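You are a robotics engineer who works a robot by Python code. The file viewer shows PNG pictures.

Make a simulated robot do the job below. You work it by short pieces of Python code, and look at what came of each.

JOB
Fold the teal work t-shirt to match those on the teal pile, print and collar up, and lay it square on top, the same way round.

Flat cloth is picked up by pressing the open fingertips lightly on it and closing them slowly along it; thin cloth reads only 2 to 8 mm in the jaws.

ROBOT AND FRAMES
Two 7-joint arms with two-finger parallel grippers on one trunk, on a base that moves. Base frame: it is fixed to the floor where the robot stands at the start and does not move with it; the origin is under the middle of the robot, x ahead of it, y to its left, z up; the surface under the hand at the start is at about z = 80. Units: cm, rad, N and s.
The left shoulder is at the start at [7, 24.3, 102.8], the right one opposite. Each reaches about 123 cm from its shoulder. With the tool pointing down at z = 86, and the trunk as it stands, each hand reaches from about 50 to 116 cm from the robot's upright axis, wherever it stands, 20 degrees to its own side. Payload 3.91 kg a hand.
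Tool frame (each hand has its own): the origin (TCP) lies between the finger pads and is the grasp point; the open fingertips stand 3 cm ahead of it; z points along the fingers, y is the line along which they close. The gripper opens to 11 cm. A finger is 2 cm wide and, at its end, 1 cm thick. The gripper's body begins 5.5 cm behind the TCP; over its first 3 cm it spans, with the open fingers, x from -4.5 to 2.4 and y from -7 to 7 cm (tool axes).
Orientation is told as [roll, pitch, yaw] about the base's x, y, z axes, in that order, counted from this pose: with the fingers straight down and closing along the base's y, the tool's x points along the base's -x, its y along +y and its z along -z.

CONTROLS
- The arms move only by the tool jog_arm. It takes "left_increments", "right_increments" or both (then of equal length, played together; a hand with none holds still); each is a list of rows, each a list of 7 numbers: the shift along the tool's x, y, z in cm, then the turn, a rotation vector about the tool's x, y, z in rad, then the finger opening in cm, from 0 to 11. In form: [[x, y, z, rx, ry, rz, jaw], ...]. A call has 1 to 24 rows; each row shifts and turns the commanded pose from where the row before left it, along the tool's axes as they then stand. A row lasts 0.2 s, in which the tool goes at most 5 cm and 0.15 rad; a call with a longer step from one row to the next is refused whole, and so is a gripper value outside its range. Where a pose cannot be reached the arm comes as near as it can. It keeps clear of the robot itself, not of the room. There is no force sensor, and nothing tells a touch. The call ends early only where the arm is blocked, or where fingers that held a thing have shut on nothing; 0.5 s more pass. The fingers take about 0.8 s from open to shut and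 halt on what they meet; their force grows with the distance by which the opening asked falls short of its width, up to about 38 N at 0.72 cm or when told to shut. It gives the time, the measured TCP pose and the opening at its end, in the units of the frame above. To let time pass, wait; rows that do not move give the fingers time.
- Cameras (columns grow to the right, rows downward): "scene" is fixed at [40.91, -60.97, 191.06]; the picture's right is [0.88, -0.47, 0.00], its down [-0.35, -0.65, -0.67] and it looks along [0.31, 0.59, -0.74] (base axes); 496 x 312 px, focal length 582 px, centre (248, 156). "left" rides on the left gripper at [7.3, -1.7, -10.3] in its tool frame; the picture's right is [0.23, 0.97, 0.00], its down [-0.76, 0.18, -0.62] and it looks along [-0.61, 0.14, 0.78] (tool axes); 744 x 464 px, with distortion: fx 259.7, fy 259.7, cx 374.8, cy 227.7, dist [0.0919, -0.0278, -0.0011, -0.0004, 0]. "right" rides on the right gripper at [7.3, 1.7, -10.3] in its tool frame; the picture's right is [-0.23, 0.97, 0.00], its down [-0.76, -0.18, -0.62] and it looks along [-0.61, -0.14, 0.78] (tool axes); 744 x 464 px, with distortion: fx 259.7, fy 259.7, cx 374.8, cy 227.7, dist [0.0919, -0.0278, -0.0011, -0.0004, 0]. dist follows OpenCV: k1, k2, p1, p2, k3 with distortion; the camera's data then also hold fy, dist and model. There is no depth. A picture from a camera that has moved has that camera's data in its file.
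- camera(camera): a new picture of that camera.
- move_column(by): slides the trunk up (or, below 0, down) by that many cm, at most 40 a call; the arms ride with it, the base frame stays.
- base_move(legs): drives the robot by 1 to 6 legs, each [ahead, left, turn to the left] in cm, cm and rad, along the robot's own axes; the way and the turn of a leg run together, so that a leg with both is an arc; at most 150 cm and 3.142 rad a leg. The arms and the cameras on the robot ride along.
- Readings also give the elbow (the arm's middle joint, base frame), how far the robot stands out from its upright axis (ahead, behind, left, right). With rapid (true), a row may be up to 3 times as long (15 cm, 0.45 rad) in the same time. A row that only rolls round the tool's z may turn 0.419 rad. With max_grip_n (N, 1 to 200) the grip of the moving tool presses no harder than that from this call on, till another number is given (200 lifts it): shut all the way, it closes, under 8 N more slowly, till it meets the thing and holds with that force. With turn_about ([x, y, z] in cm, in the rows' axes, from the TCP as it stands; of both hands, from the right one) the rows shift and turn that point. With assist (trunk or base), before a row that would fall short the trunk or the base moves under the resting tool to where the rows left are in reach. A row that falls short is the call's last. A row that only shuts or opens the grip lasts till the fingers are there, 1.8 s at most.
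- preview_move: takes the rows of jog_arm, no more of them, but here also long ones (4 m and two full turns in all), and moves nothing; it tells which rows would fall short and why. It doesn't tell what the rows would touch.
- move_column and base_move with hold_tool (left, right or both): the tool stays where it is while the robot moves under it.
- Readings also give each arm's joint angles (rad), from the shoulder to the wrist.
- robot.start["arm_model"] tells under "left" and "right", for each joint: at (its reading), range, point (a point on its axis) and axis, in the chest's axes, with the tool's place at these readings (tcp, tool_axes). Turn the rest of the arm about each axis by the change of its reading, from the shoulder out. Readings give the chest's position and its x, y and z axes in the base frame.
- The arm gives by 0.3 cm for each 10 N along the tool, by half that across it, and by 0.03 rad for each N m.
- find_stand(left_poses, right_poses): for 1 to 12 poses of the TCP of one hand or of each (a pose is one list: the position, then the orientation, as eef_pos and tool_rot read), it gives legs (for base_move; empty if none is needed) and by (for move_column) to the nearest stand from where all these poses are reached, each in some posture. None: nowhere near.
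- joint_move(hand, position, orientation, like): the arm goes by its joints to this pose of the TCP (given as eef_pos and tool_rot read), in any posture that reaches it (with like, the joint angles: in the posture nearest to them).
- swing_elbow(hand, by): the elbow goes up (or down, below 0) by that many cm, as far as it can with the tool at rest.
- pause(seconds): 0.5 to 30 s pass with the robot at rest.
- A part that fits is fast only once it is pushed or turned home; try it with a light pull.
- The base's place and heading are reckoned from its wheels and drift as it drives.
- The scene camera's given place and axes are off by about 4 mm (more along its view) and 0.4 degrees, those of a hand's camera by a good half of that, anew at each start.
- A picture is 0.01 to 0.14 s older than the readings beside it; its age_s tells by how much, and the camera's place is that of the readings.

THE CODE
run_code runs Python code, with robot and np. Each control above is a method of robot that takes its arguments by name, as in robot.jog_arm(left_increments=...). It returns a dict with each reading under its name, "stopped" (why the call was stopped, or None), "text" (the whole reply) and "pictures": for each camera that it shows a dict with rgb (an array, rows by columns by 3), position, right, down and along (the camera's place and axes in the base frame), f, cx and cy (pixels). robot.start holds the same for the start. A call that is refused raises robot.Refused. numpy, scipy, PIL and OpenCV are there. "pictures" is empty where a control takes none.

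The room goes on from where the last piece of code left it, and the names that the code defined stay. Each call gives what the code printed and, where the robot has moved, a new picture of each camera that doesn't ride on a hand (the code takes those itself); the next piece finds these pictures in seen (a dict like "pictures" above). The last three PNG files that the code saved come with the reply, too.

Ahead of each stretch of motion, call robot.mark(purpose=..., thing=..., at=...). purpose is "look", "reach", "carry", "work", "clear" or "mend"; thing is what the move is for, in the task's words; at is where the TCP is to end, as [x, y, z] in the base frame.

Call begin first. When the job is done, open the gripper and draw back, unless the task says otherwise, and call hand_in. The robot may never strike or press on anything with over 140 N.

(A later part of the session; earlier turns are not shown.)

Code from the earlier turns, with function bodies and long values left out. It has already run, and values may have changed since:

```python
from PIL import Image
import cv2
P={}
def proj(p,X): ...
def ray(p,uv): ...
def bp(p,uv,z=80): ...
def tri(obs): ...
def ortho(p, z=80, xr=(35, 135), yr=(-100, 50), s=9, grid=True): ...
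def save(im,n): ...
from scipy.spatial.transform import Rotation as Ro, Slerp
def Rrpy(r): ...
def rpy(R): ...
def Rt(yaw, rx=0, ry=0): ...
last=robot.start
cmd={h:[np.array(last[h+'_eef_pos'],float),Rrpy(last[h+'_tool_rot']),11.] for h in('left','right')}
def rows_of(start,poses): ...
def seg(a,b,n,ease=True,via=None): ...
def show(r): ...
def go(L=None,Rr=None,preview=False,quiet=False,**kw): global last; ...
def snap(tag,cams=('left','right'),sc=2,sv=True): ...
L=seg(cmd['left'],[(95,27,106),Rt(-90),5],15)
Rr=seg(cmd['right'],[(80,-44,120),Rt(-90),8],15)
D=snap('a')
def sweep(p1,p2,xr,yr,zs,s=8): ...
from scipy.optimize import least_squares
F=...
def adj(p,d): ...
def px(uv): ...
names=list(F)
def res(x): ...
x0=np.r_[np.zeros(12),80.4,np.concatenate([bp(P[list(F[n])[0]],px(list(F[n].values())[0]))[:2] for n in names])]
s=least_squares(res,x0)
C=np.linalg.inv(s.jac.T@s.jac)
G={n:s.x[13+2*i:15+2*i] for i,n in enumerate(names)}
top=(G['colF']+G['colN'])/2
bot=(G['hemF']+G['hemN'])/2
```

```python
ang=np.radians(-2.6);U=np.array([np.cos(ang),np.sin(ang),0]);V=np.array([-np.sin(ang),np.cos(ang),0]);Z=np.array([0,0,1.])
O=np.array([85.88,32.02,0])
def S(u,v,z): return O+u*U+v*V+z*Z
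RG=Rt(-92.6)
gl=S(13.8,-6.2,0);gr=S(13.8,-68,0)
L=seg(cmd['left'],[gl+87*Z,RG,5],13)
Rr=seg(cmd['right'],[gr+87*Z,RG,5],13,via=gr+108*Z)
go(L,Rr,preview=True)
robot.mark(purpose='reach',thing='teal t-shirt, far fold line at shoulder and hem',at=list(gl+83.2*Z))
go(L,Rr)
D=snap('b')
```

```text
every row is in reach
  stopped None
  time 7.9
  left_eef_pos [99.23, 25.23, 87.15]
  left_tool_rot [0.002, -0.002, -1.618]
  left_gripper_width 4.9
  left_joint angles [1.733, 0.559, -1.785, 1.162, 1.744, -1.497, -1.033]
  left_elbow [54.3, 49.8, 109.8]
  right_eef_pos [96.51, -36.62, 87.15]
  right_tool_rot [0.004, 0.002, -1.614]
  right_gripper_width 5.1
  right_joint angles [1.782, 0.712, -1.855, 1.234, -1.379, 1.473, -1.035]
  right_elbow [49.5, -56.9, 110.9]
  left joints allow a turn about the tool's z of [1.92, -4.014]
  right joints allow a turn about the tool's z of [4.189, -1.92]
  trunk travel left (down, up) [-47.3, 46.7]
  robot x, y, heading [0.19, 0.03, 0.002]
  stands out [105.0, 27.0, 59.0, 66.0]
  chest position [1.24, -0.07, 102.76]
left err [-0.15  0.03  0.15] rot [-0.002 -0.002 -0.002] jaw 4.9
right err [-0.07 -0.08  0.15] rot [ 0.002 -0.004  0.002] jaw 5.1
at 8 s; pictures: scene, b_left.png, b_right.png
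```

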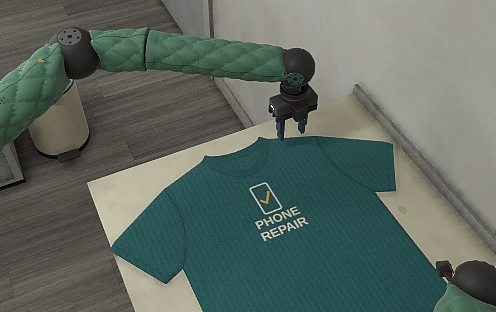

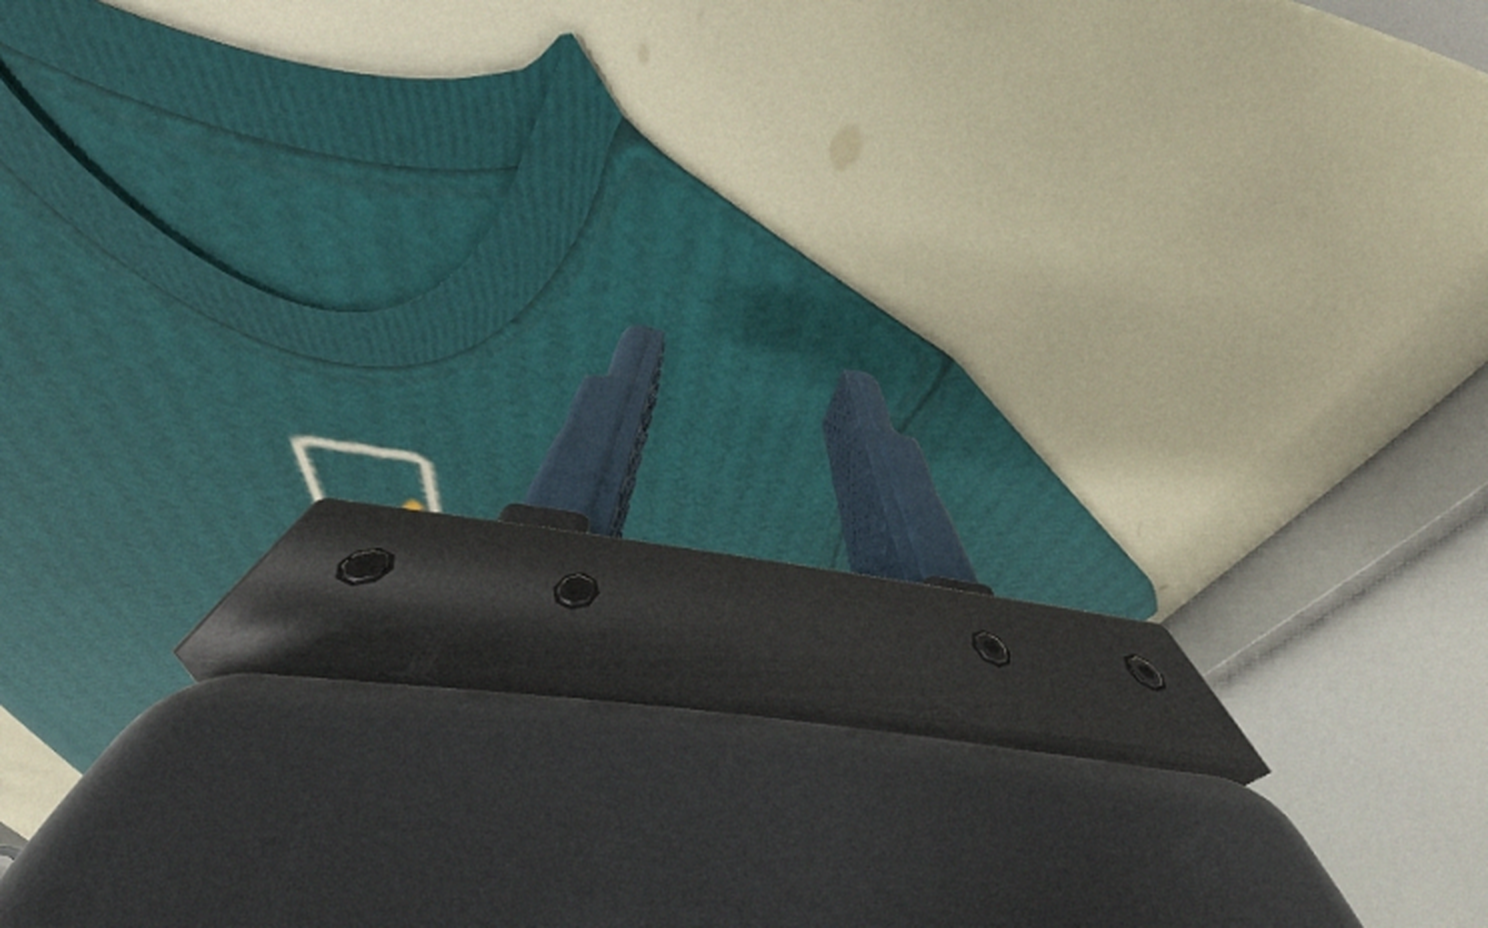

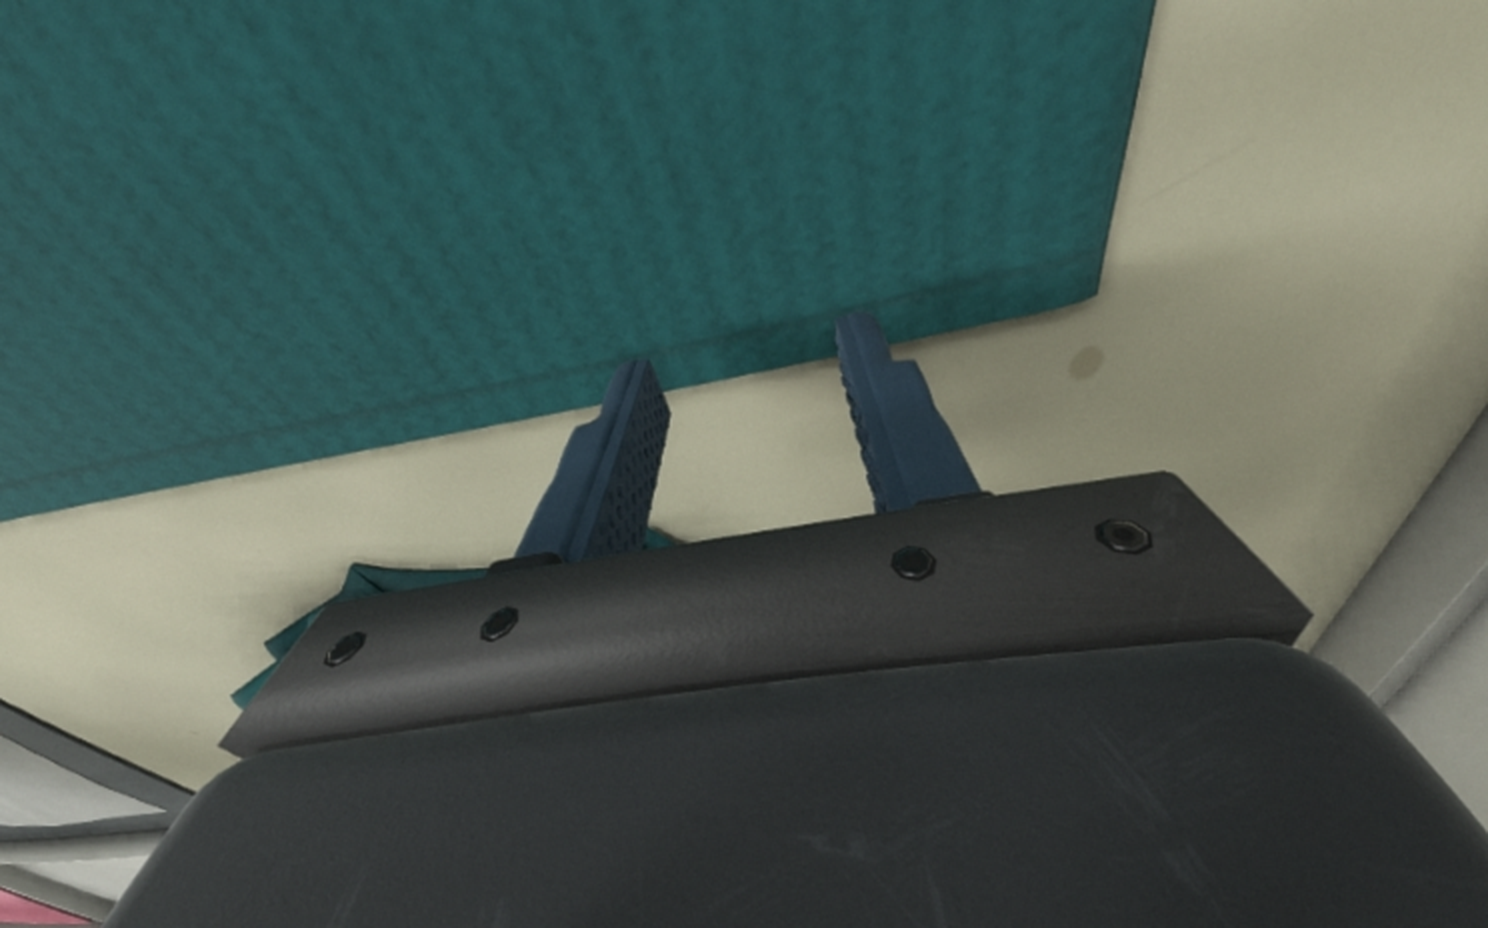

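```python
F['colF']['bleft']=(570,33);F['spot']['bleft']=(846,147);F['shF']['bleft']=(950,356);F['neckF']['bleft']=(624,118)
F['hemF']['bright']=(1098,294);F['spot2']['bright']=(1086,362)
F['spot3']={'aleft':(777,98),'bleft':(644,53)}
names=list(F)
def res(x):
    r=list(x[:3]/.25)+list(x[3:6]/.0044)+list(x[6:9]/.25)+list(x[9:12]/.0044)
    for i,n in enumerate(names):
        X=np.r_[x[14+2*i:16+2*i],x[13] if n.startswith('spot') else x[12]]
        for k,uv in F[n].items():
            q=adj(P[k],x[:6] if 'left' in k else x[6:12])
            r+=list((proj(q,X)-np.array(px(uv)))/.8)
    return np.array(r)
x0=np.r_[np.zeros(12),80.4,80.2,np.concatenate([bp(P[list(F[n])[0]],px(list(F[n].values())[0]))[:2] for n in names])]
s=least_squares(res,x0);C=np.linalg.inv(s.jac.T@s.jac)
np.set_printoptions(suppress=True,precision=4)
print(s.x[:14],np.sqrt(C[12,12]),s.cost)
G={n:s.x[14+2*i:16+2*i] for i,n in enumerate(names)}
for n in G:print(n,np.round(G[n],2))
CAL={'left':s.x[:6],'right':s.x[6:12]}
# check on the fingertips
for h in('left','right'):
    p=adj(P['b'+h],CAL[h]);T=np.array(last[h+'_eef_pos']);R=Rrpy(last[h+'_tool_rot']);w=last[h+'_gripper_width']/2
    print(h,[np.round((proj(p,T+R@np.array([x,y,3]))+.5)*2-.5) for y in(-w,w) for x in(1,-1)])
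```

```text
[ 0.0927 -0.1178  0.0425 -0.0011  0.0014  0.0045 -0.1038  0.2394  0.0529
  0.0009  0.0006 -0.0026 80.4729 80.039 ] 0.20618902451849064 9.273840051537109
colF [93.61 31.6 ]
slvF [122.96  12.87]
spot [101.06  30.54]
shF [106.52  25.05]
pitF [109.39   1.96]
Rleg [90.09  1.73]
spot2 [107.67 -42.14]
tick [84.7  11.32]
neckF [94.89 30.14]
colN [78.13 32.43]
pitN [59.71  4.48]
shN [64.5  26.92]
hemF [107.48 -39.24]
hemN [ 58.14 -37.18]
spot3 [95.34 31.56]
left [array([671., 324.]), array([662., 387.]), array([843., 360.]), array([821., 418.])]
right [array([657., 350.]), array([680., 409.]), array([838., 311.]), array([847., 376.])]
at 8 s; pictures: none, as the robot has not moved
```

```python
L=seg(cmd['left'],[gl+82.95*Z,RG,5],6)
Rr=seg(cmd['right'],[gr+82.95*Z,RG,5],6)
go(L,Rr,quiet=True)
D=snap('c')
```

```text
left err [-0.11  0.04  0.33] rot [-0.002 -0.002 -0.002] jaw 4.9
right err [-0.1  -0.05  0.31] rot [ 0.004 -0.002  0.002] jaw 4.81
at 10 s; pictures: scene, c_left.png, c_right.png
```

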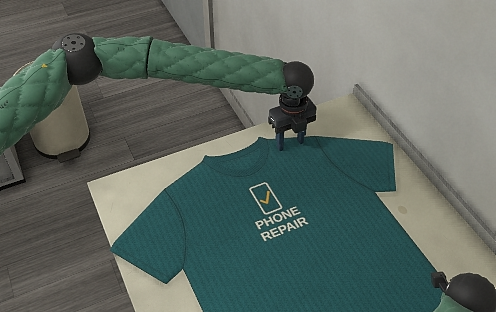

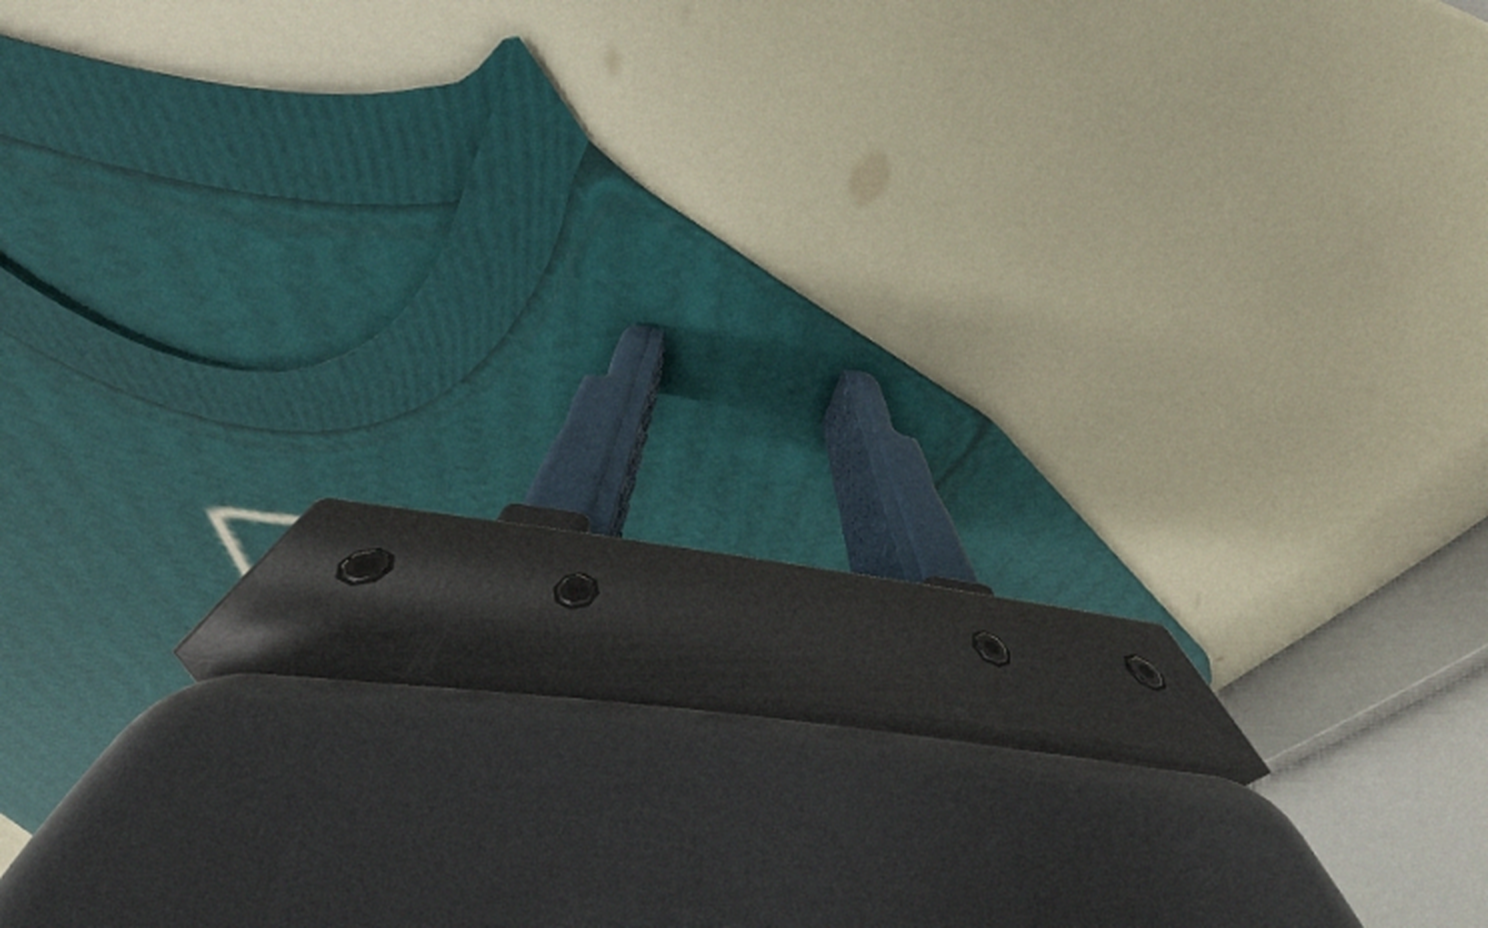

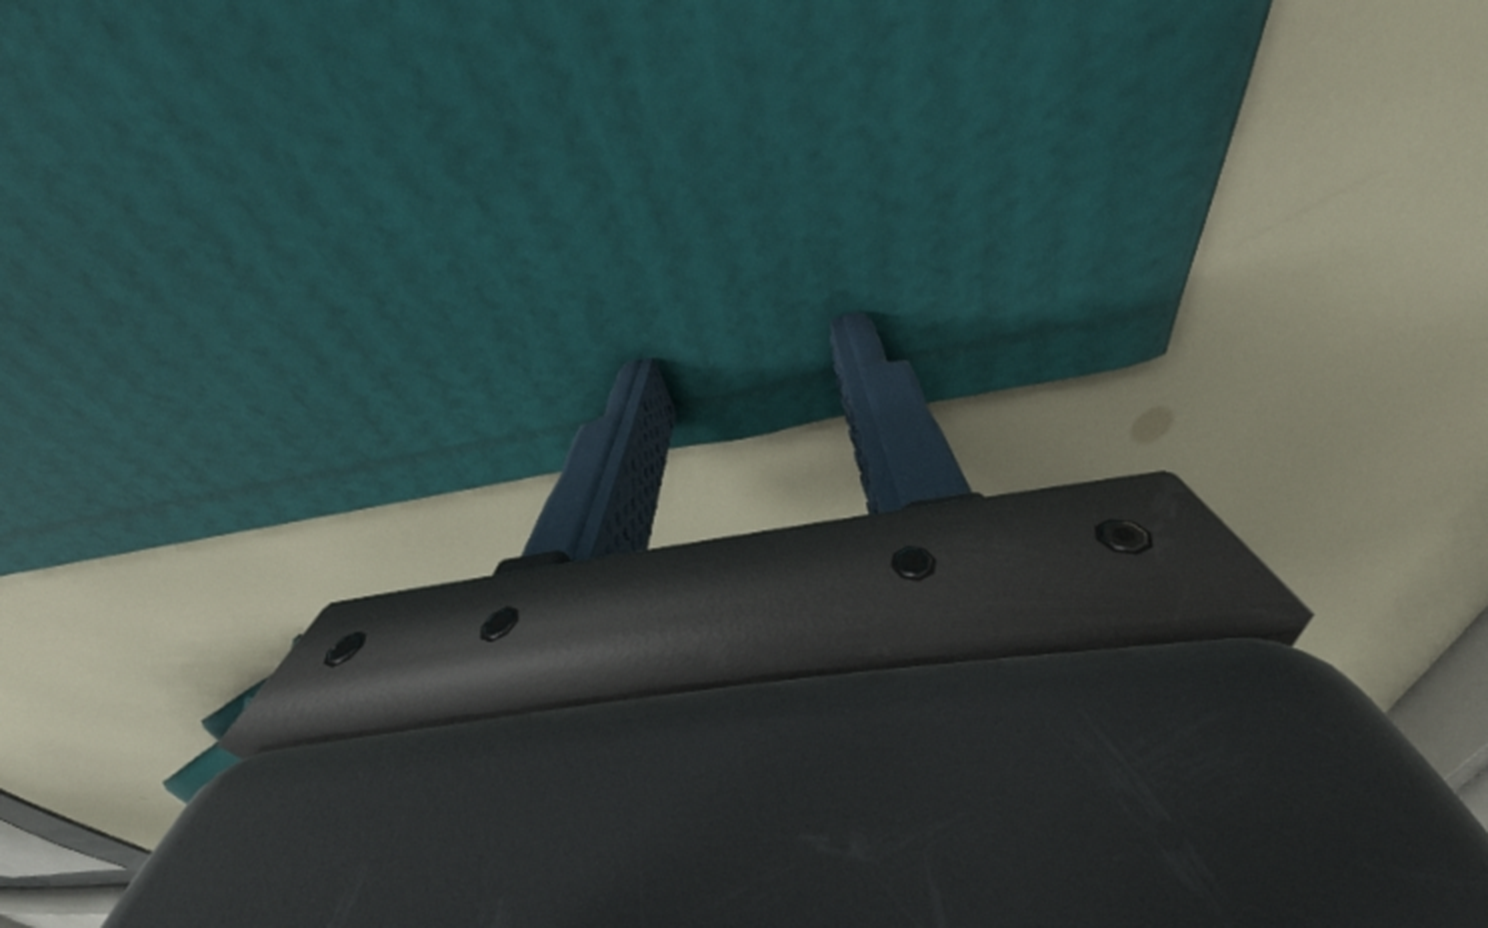

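```python
def close(js,hands=('left','right')):
    a={h:[[cmd[h][0],cmd[h][1],j] for j in js] for h in hands}
    return go(a.get('left'),a.get('right'),quiet=True)
close([4.4,3.9,3.4,2.9,2.4,1.9,1.4,0.7,0,0])
D=snap('d')
```

```text
left err [-0.14  0.04  0.36] rot [-0.005  0.     0.002] jaw 0.32
right err [-0.04  0.01  0.3 ] rot [0.    0.    0.002] jaw 0.35
at 14 s; pictures: scene, d_left.png, d_right.png
```

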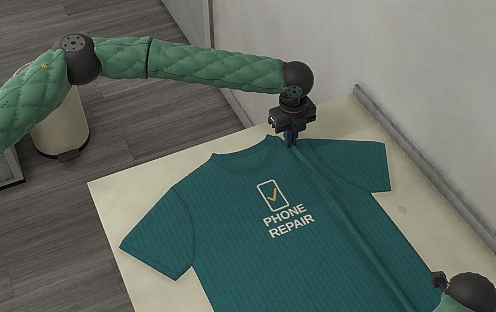

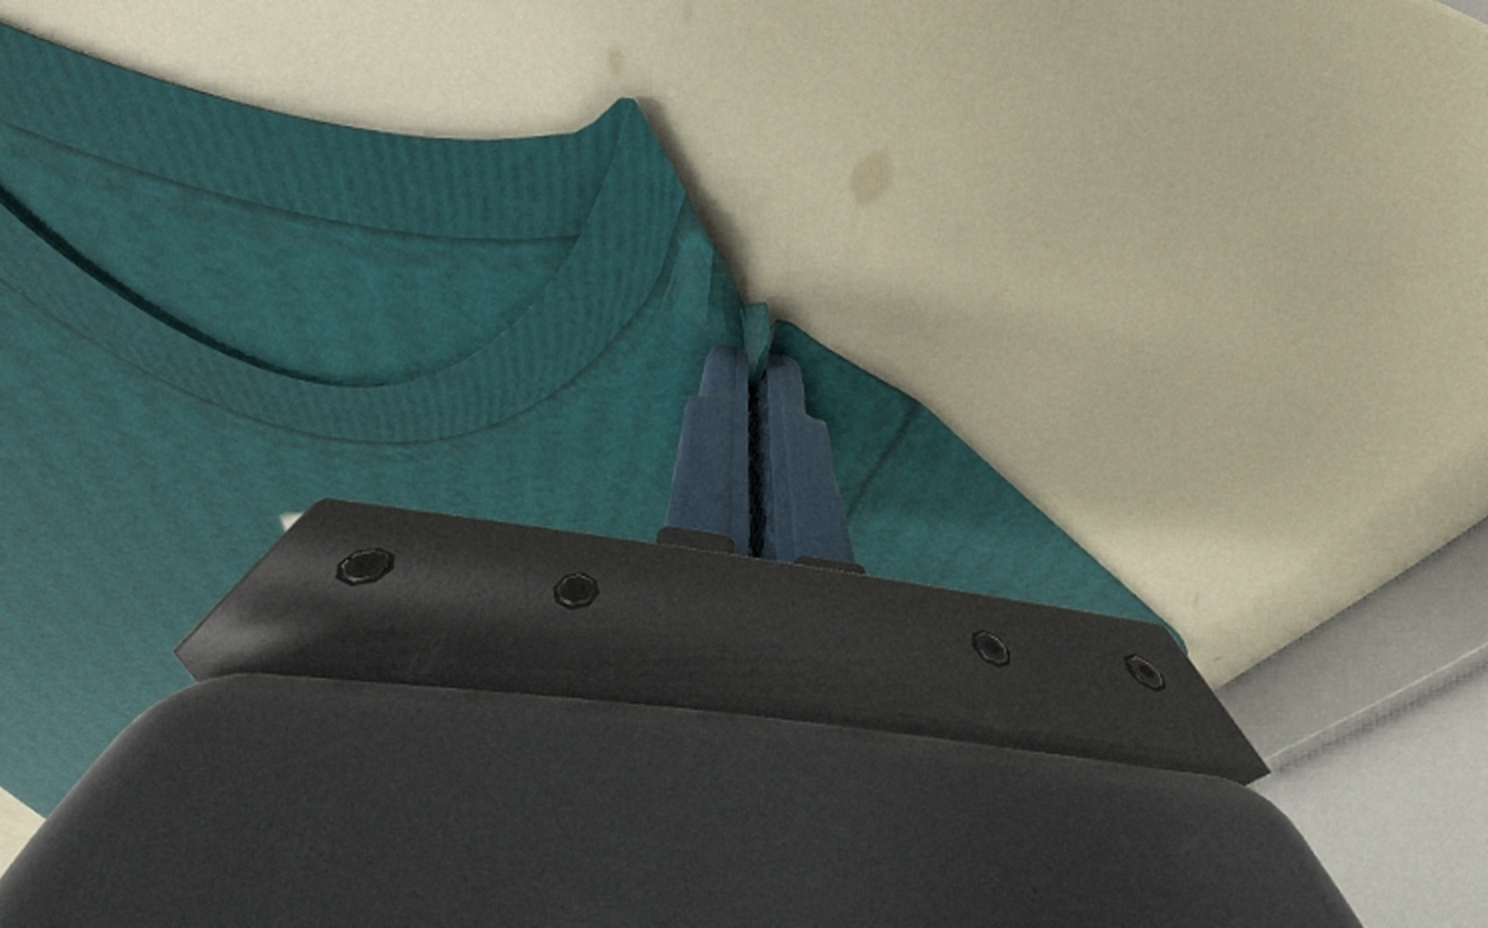

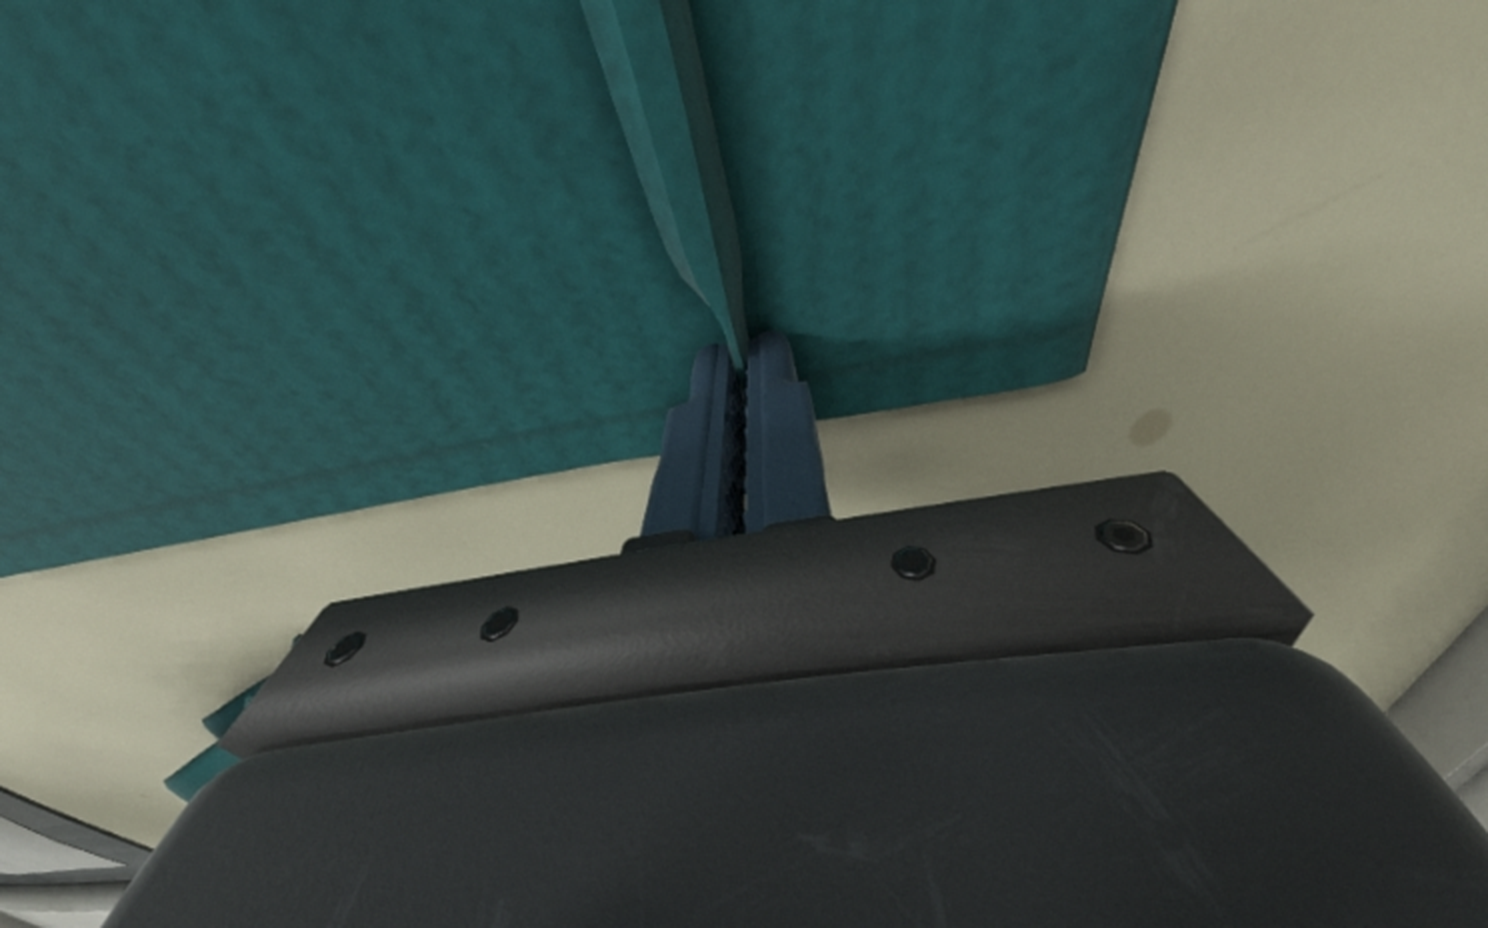

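```python
def both(du,z,n,via=None,R=None,j=0,st=0):
    out=[]
    for h,g,sg in(('left',gl,1),('right',gr,-1)):
        b=g+du*U+z*Z+sg*st*V
        out.append(seg(cmd[h],[b,RG if R is None else R,j],n,via=None if via is None else g+via[0]*U+via[1]*Z+sg*st*V))
    return out
L,Rr=both(-19,109,16,via=(-5,99),st=0.15)
robot.mark(purpose='work',thing='teal t-shirt, fold far side under',at=list(gl+2*U+84*Z))
go(L,Rr)
D=snap('e')
p=robot.camera(camera='scene')['pictures']['scene'];Image.fromarray(p['rgb']).resize((1488,936),Image.LANCZOS).save('e_scene.png')
```

```text
stopped None
  time 17.9
  left_eef_pos [80.28, 26.24, 109.15]
  left_tool_rot [0.0, -0.003, -1.613]
  left_gripper_width 0.32
  left_joint angles [2.019, 0.799, -1.712, 1.632, 1.888, -1.723, -0.777]
  left_elbow [43.6, 60.5, 119.8]
  right_eef_pos [77.5, -35.88, 109.08]
  right_tool_rot [0.0, 0.002, -1.613]
  right_gripper_width 0.35
  right_joint angles [2.087, 0.944, -1.787, 1.681, -1.257, 1.737, -0.798]
  right_elbow [37.49, -65.9, 119.2]
  left joints allow a turn about the tool's z of [2.269, -4.014]
  right joints allow a turn about the tool's z of [4.014, -2.094]
  trunk travel left (down, up) [-47.3, 46.7]
  robot x, y, heading [0.19, 0.03, 0.002]
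  stands out [86.0, 27.0, 69.0, 75.0]
  chest position [0.97, -0.06, 102.7]
left err [-0.13  0.03  0.15] rot [-0.003  0.     0.003] jaw 0.32
right err [-0.09 -0.06  0.08] rot [ 0.002 -0.     0.003] jaw 0.35
at 19 s; pictures: scene, e_left.png, e_right.png, e_scene.png
```

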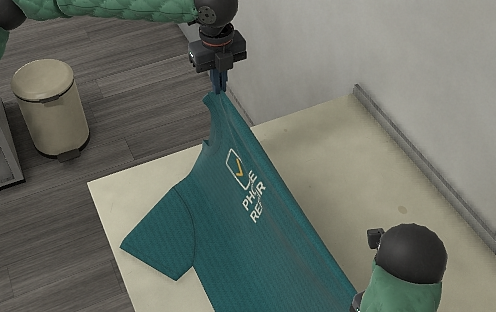

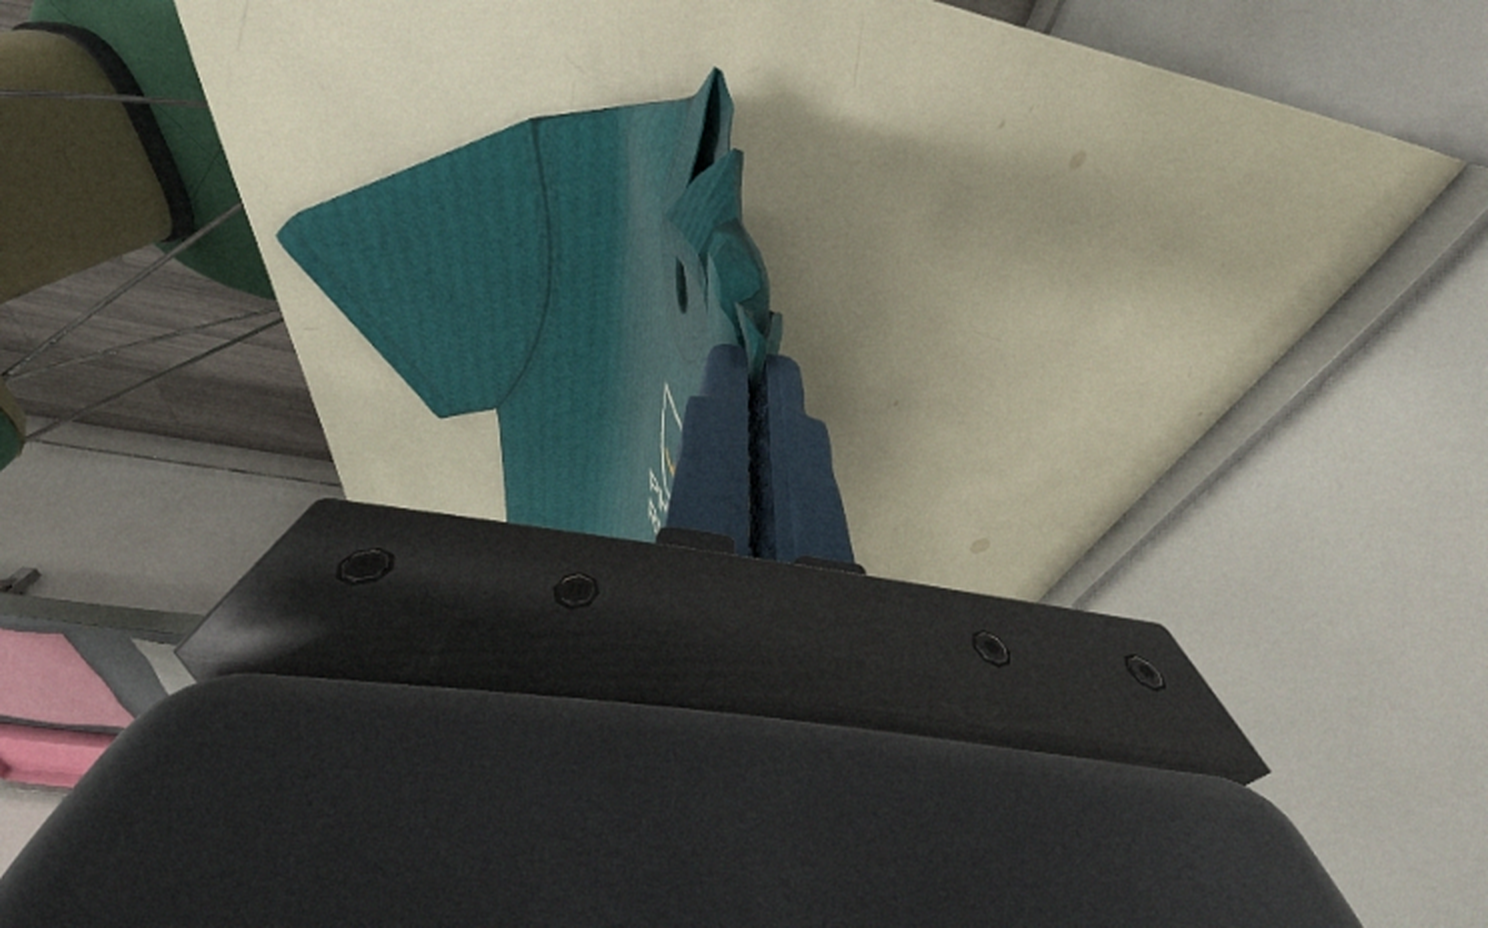

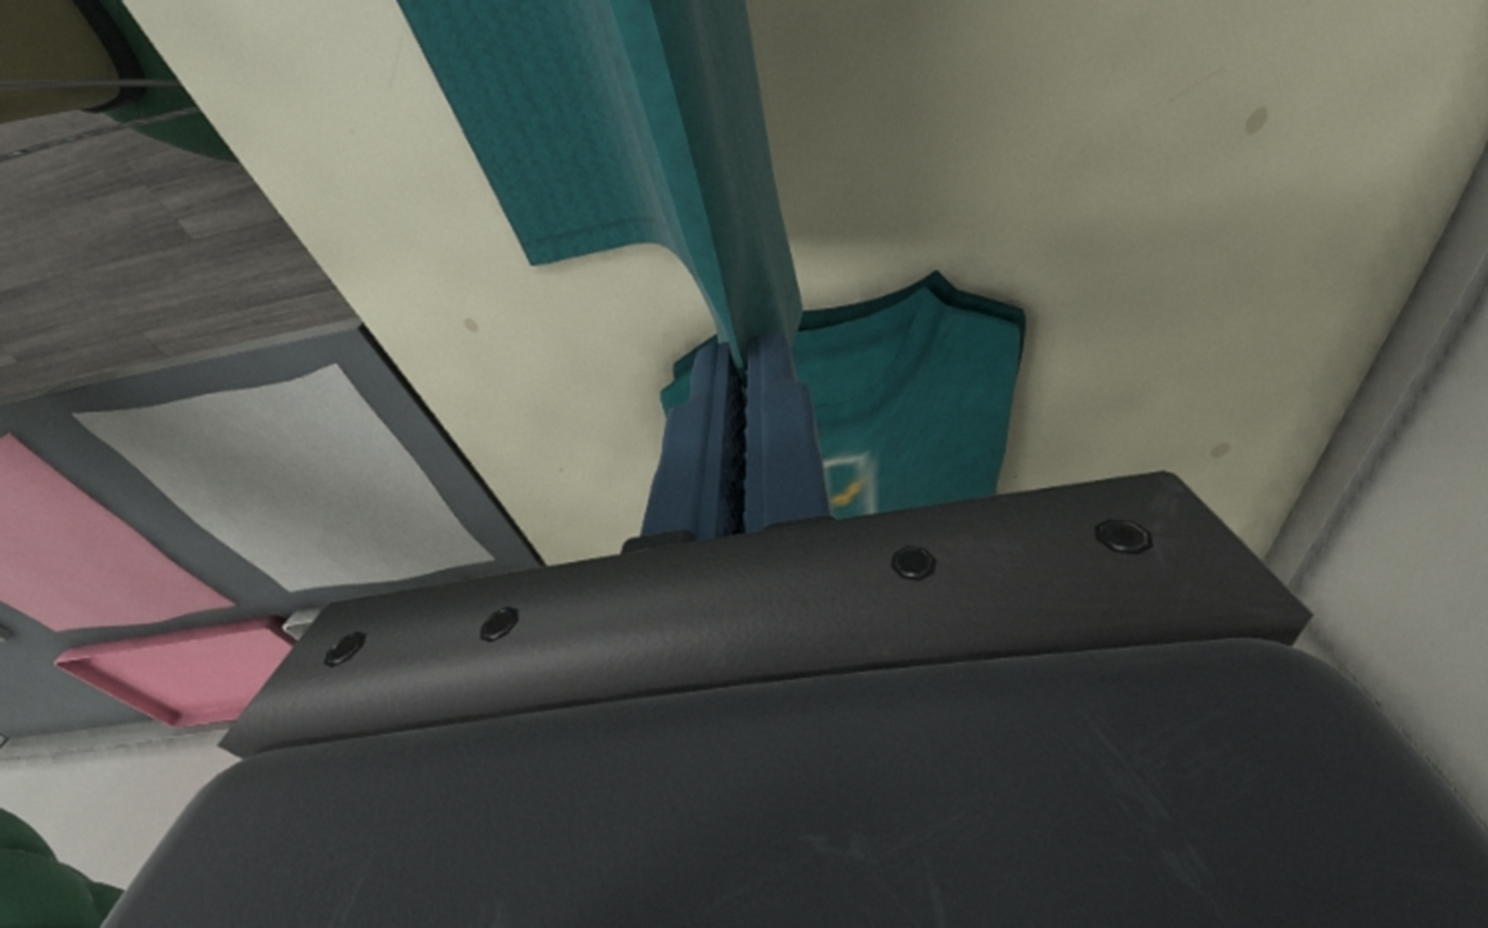

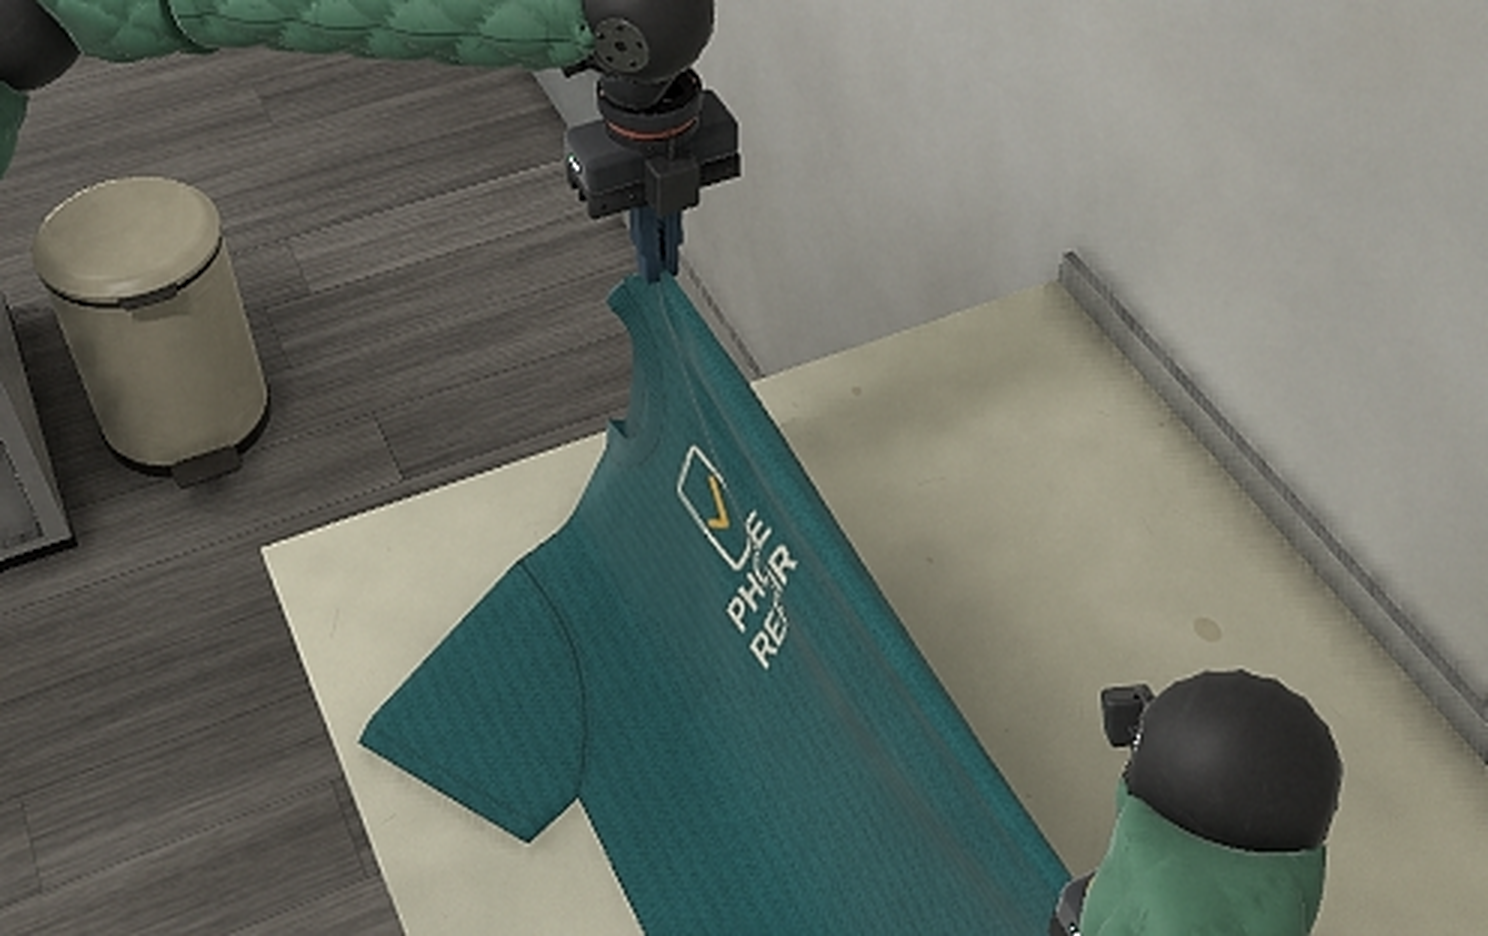

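```python
from scipy.interpolate import PchipInterpolator as PI
def spl(keys,n):
    # keys: list of [pos,R,jaw]; even pace along the way with soft ends
    Pp=np.array([k[0] for k in keys],float);d=np.r_[0,np.cumsum(np.linalg.norm(np.diff(Pp,axis=0),axis=1)+1e-3)];d/=d[-1]
    f=PI(d,Pp);sl=Slerp(d,Ro.from_matrix([k[1] for k in keys]));out=[]
    for i in range(1,n+1):
        t=i/n;t=min(1,0.5*t+0.5*(1-np.cos(np.pi*t))/2)
        out.append([f(t),sl(t).as_matrix(),float(np.interp(t,d,[k[2] for k in keys]))])
    return out
def lean(a): return Ro.from_rotvec(V*np.radians(a)).as_matrix()@RG   # a>0: fingers point to -U
def tip(g,du,h,a,j=0,dv=0):
    R=lean(a);return [g+du*U+dv*V+(80+h)*Z-3*R[:,2],R,j]
ks=[(-7,15,5),(3.5,4,15),(6,1.5,17)]
L=spl([cmd['left']]+[tip(gl,*k,dv=.15) for k in ks],20)
Rr=spl([cmd['right']]+[tip(gr,*k,dv=-.15) for k in ks],20)
print(L[-1],Rr[-1])
r=go(L,Rr,preview=True)
```

```text
[array([106.2614,  25.0383,  84.3689]), array([[ 0.0454,  0.9553, -0.2921],
       [ 0.999 , -0.0434,  0.0133],
       [ 0.    , -0.2924, -0.9563]]), 0.0] [array([103.4443, -36.9978,  84.3689]), array([[ 0.0454,  0.9553, -0.2921],
       [ 0.999 , -0.0434,  0.0133],
       [ 0.    , -0.2924, -0.9563]]), 0.0]
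every row is in reach
at 20 s; pictures: scene
```

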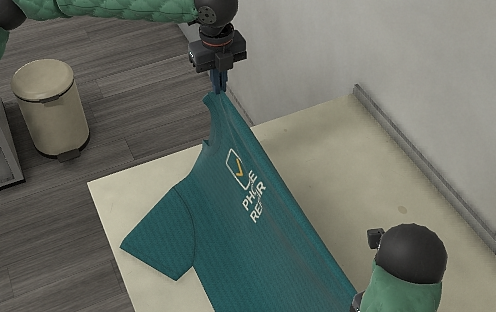

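```python
go(L,Rr)
D=snap('f')
def scene(tag):
    p=robot.camera(camera='scene')['pictures']['scene'];P[tag+'scene']=p;Image.fromarray(p['rgb']).resize((1488,936),Image.LANCZOS).save(tag+'_scene.png');return p
scene('f');
```

```text
stopped None
  time 24.1
  left_eef_pos [106.24, 25.1, 84.8]
  left_tool_rot [-0.304, -0.002, -1.618]
  left_gripper_width 0.32
  left_joint angles [1.628, 0.187, -1.798, 0.382, 1.836, -1.829, -1.426]
  left_elbow [60.8, 30.7, 105.1]
  right_eef_pos [103.3, -37.05, 84.64]
  right_tool_rot [-0.293, -0.002, -1.614]
  right_gripper_width 0.35
  right_joint angles [1.674, 0.415, -1.868, 0.625, -1.246, 1.773, -1.337]
  right_elbow [57.7, -42.9, 107.0]
  left joints allow a turn about the tool's z of [1.396, -4.538]
  right joints allow a turn about the tool's z of [4.363, -1.571]
  trunk travel left (down, up) [-47.3, 46.7]
  robot x, y, heading [0.19, 0.03, 0.002]
  stands out [117.0, 27.0, 39.0, 51.0]
  chest position [1.39, -0.06, 102.75]
left err [-0.02  0.06  0.43] rot [-0.002  0.007 -0.002] jaw 0.32
right err [-0.14 -0.05  0.27] rot [-0.002 -0.004  0.002] jaw 0.35
at 24 s; pictures: scene, f_left.png, f_right.png, f_scene.png
```

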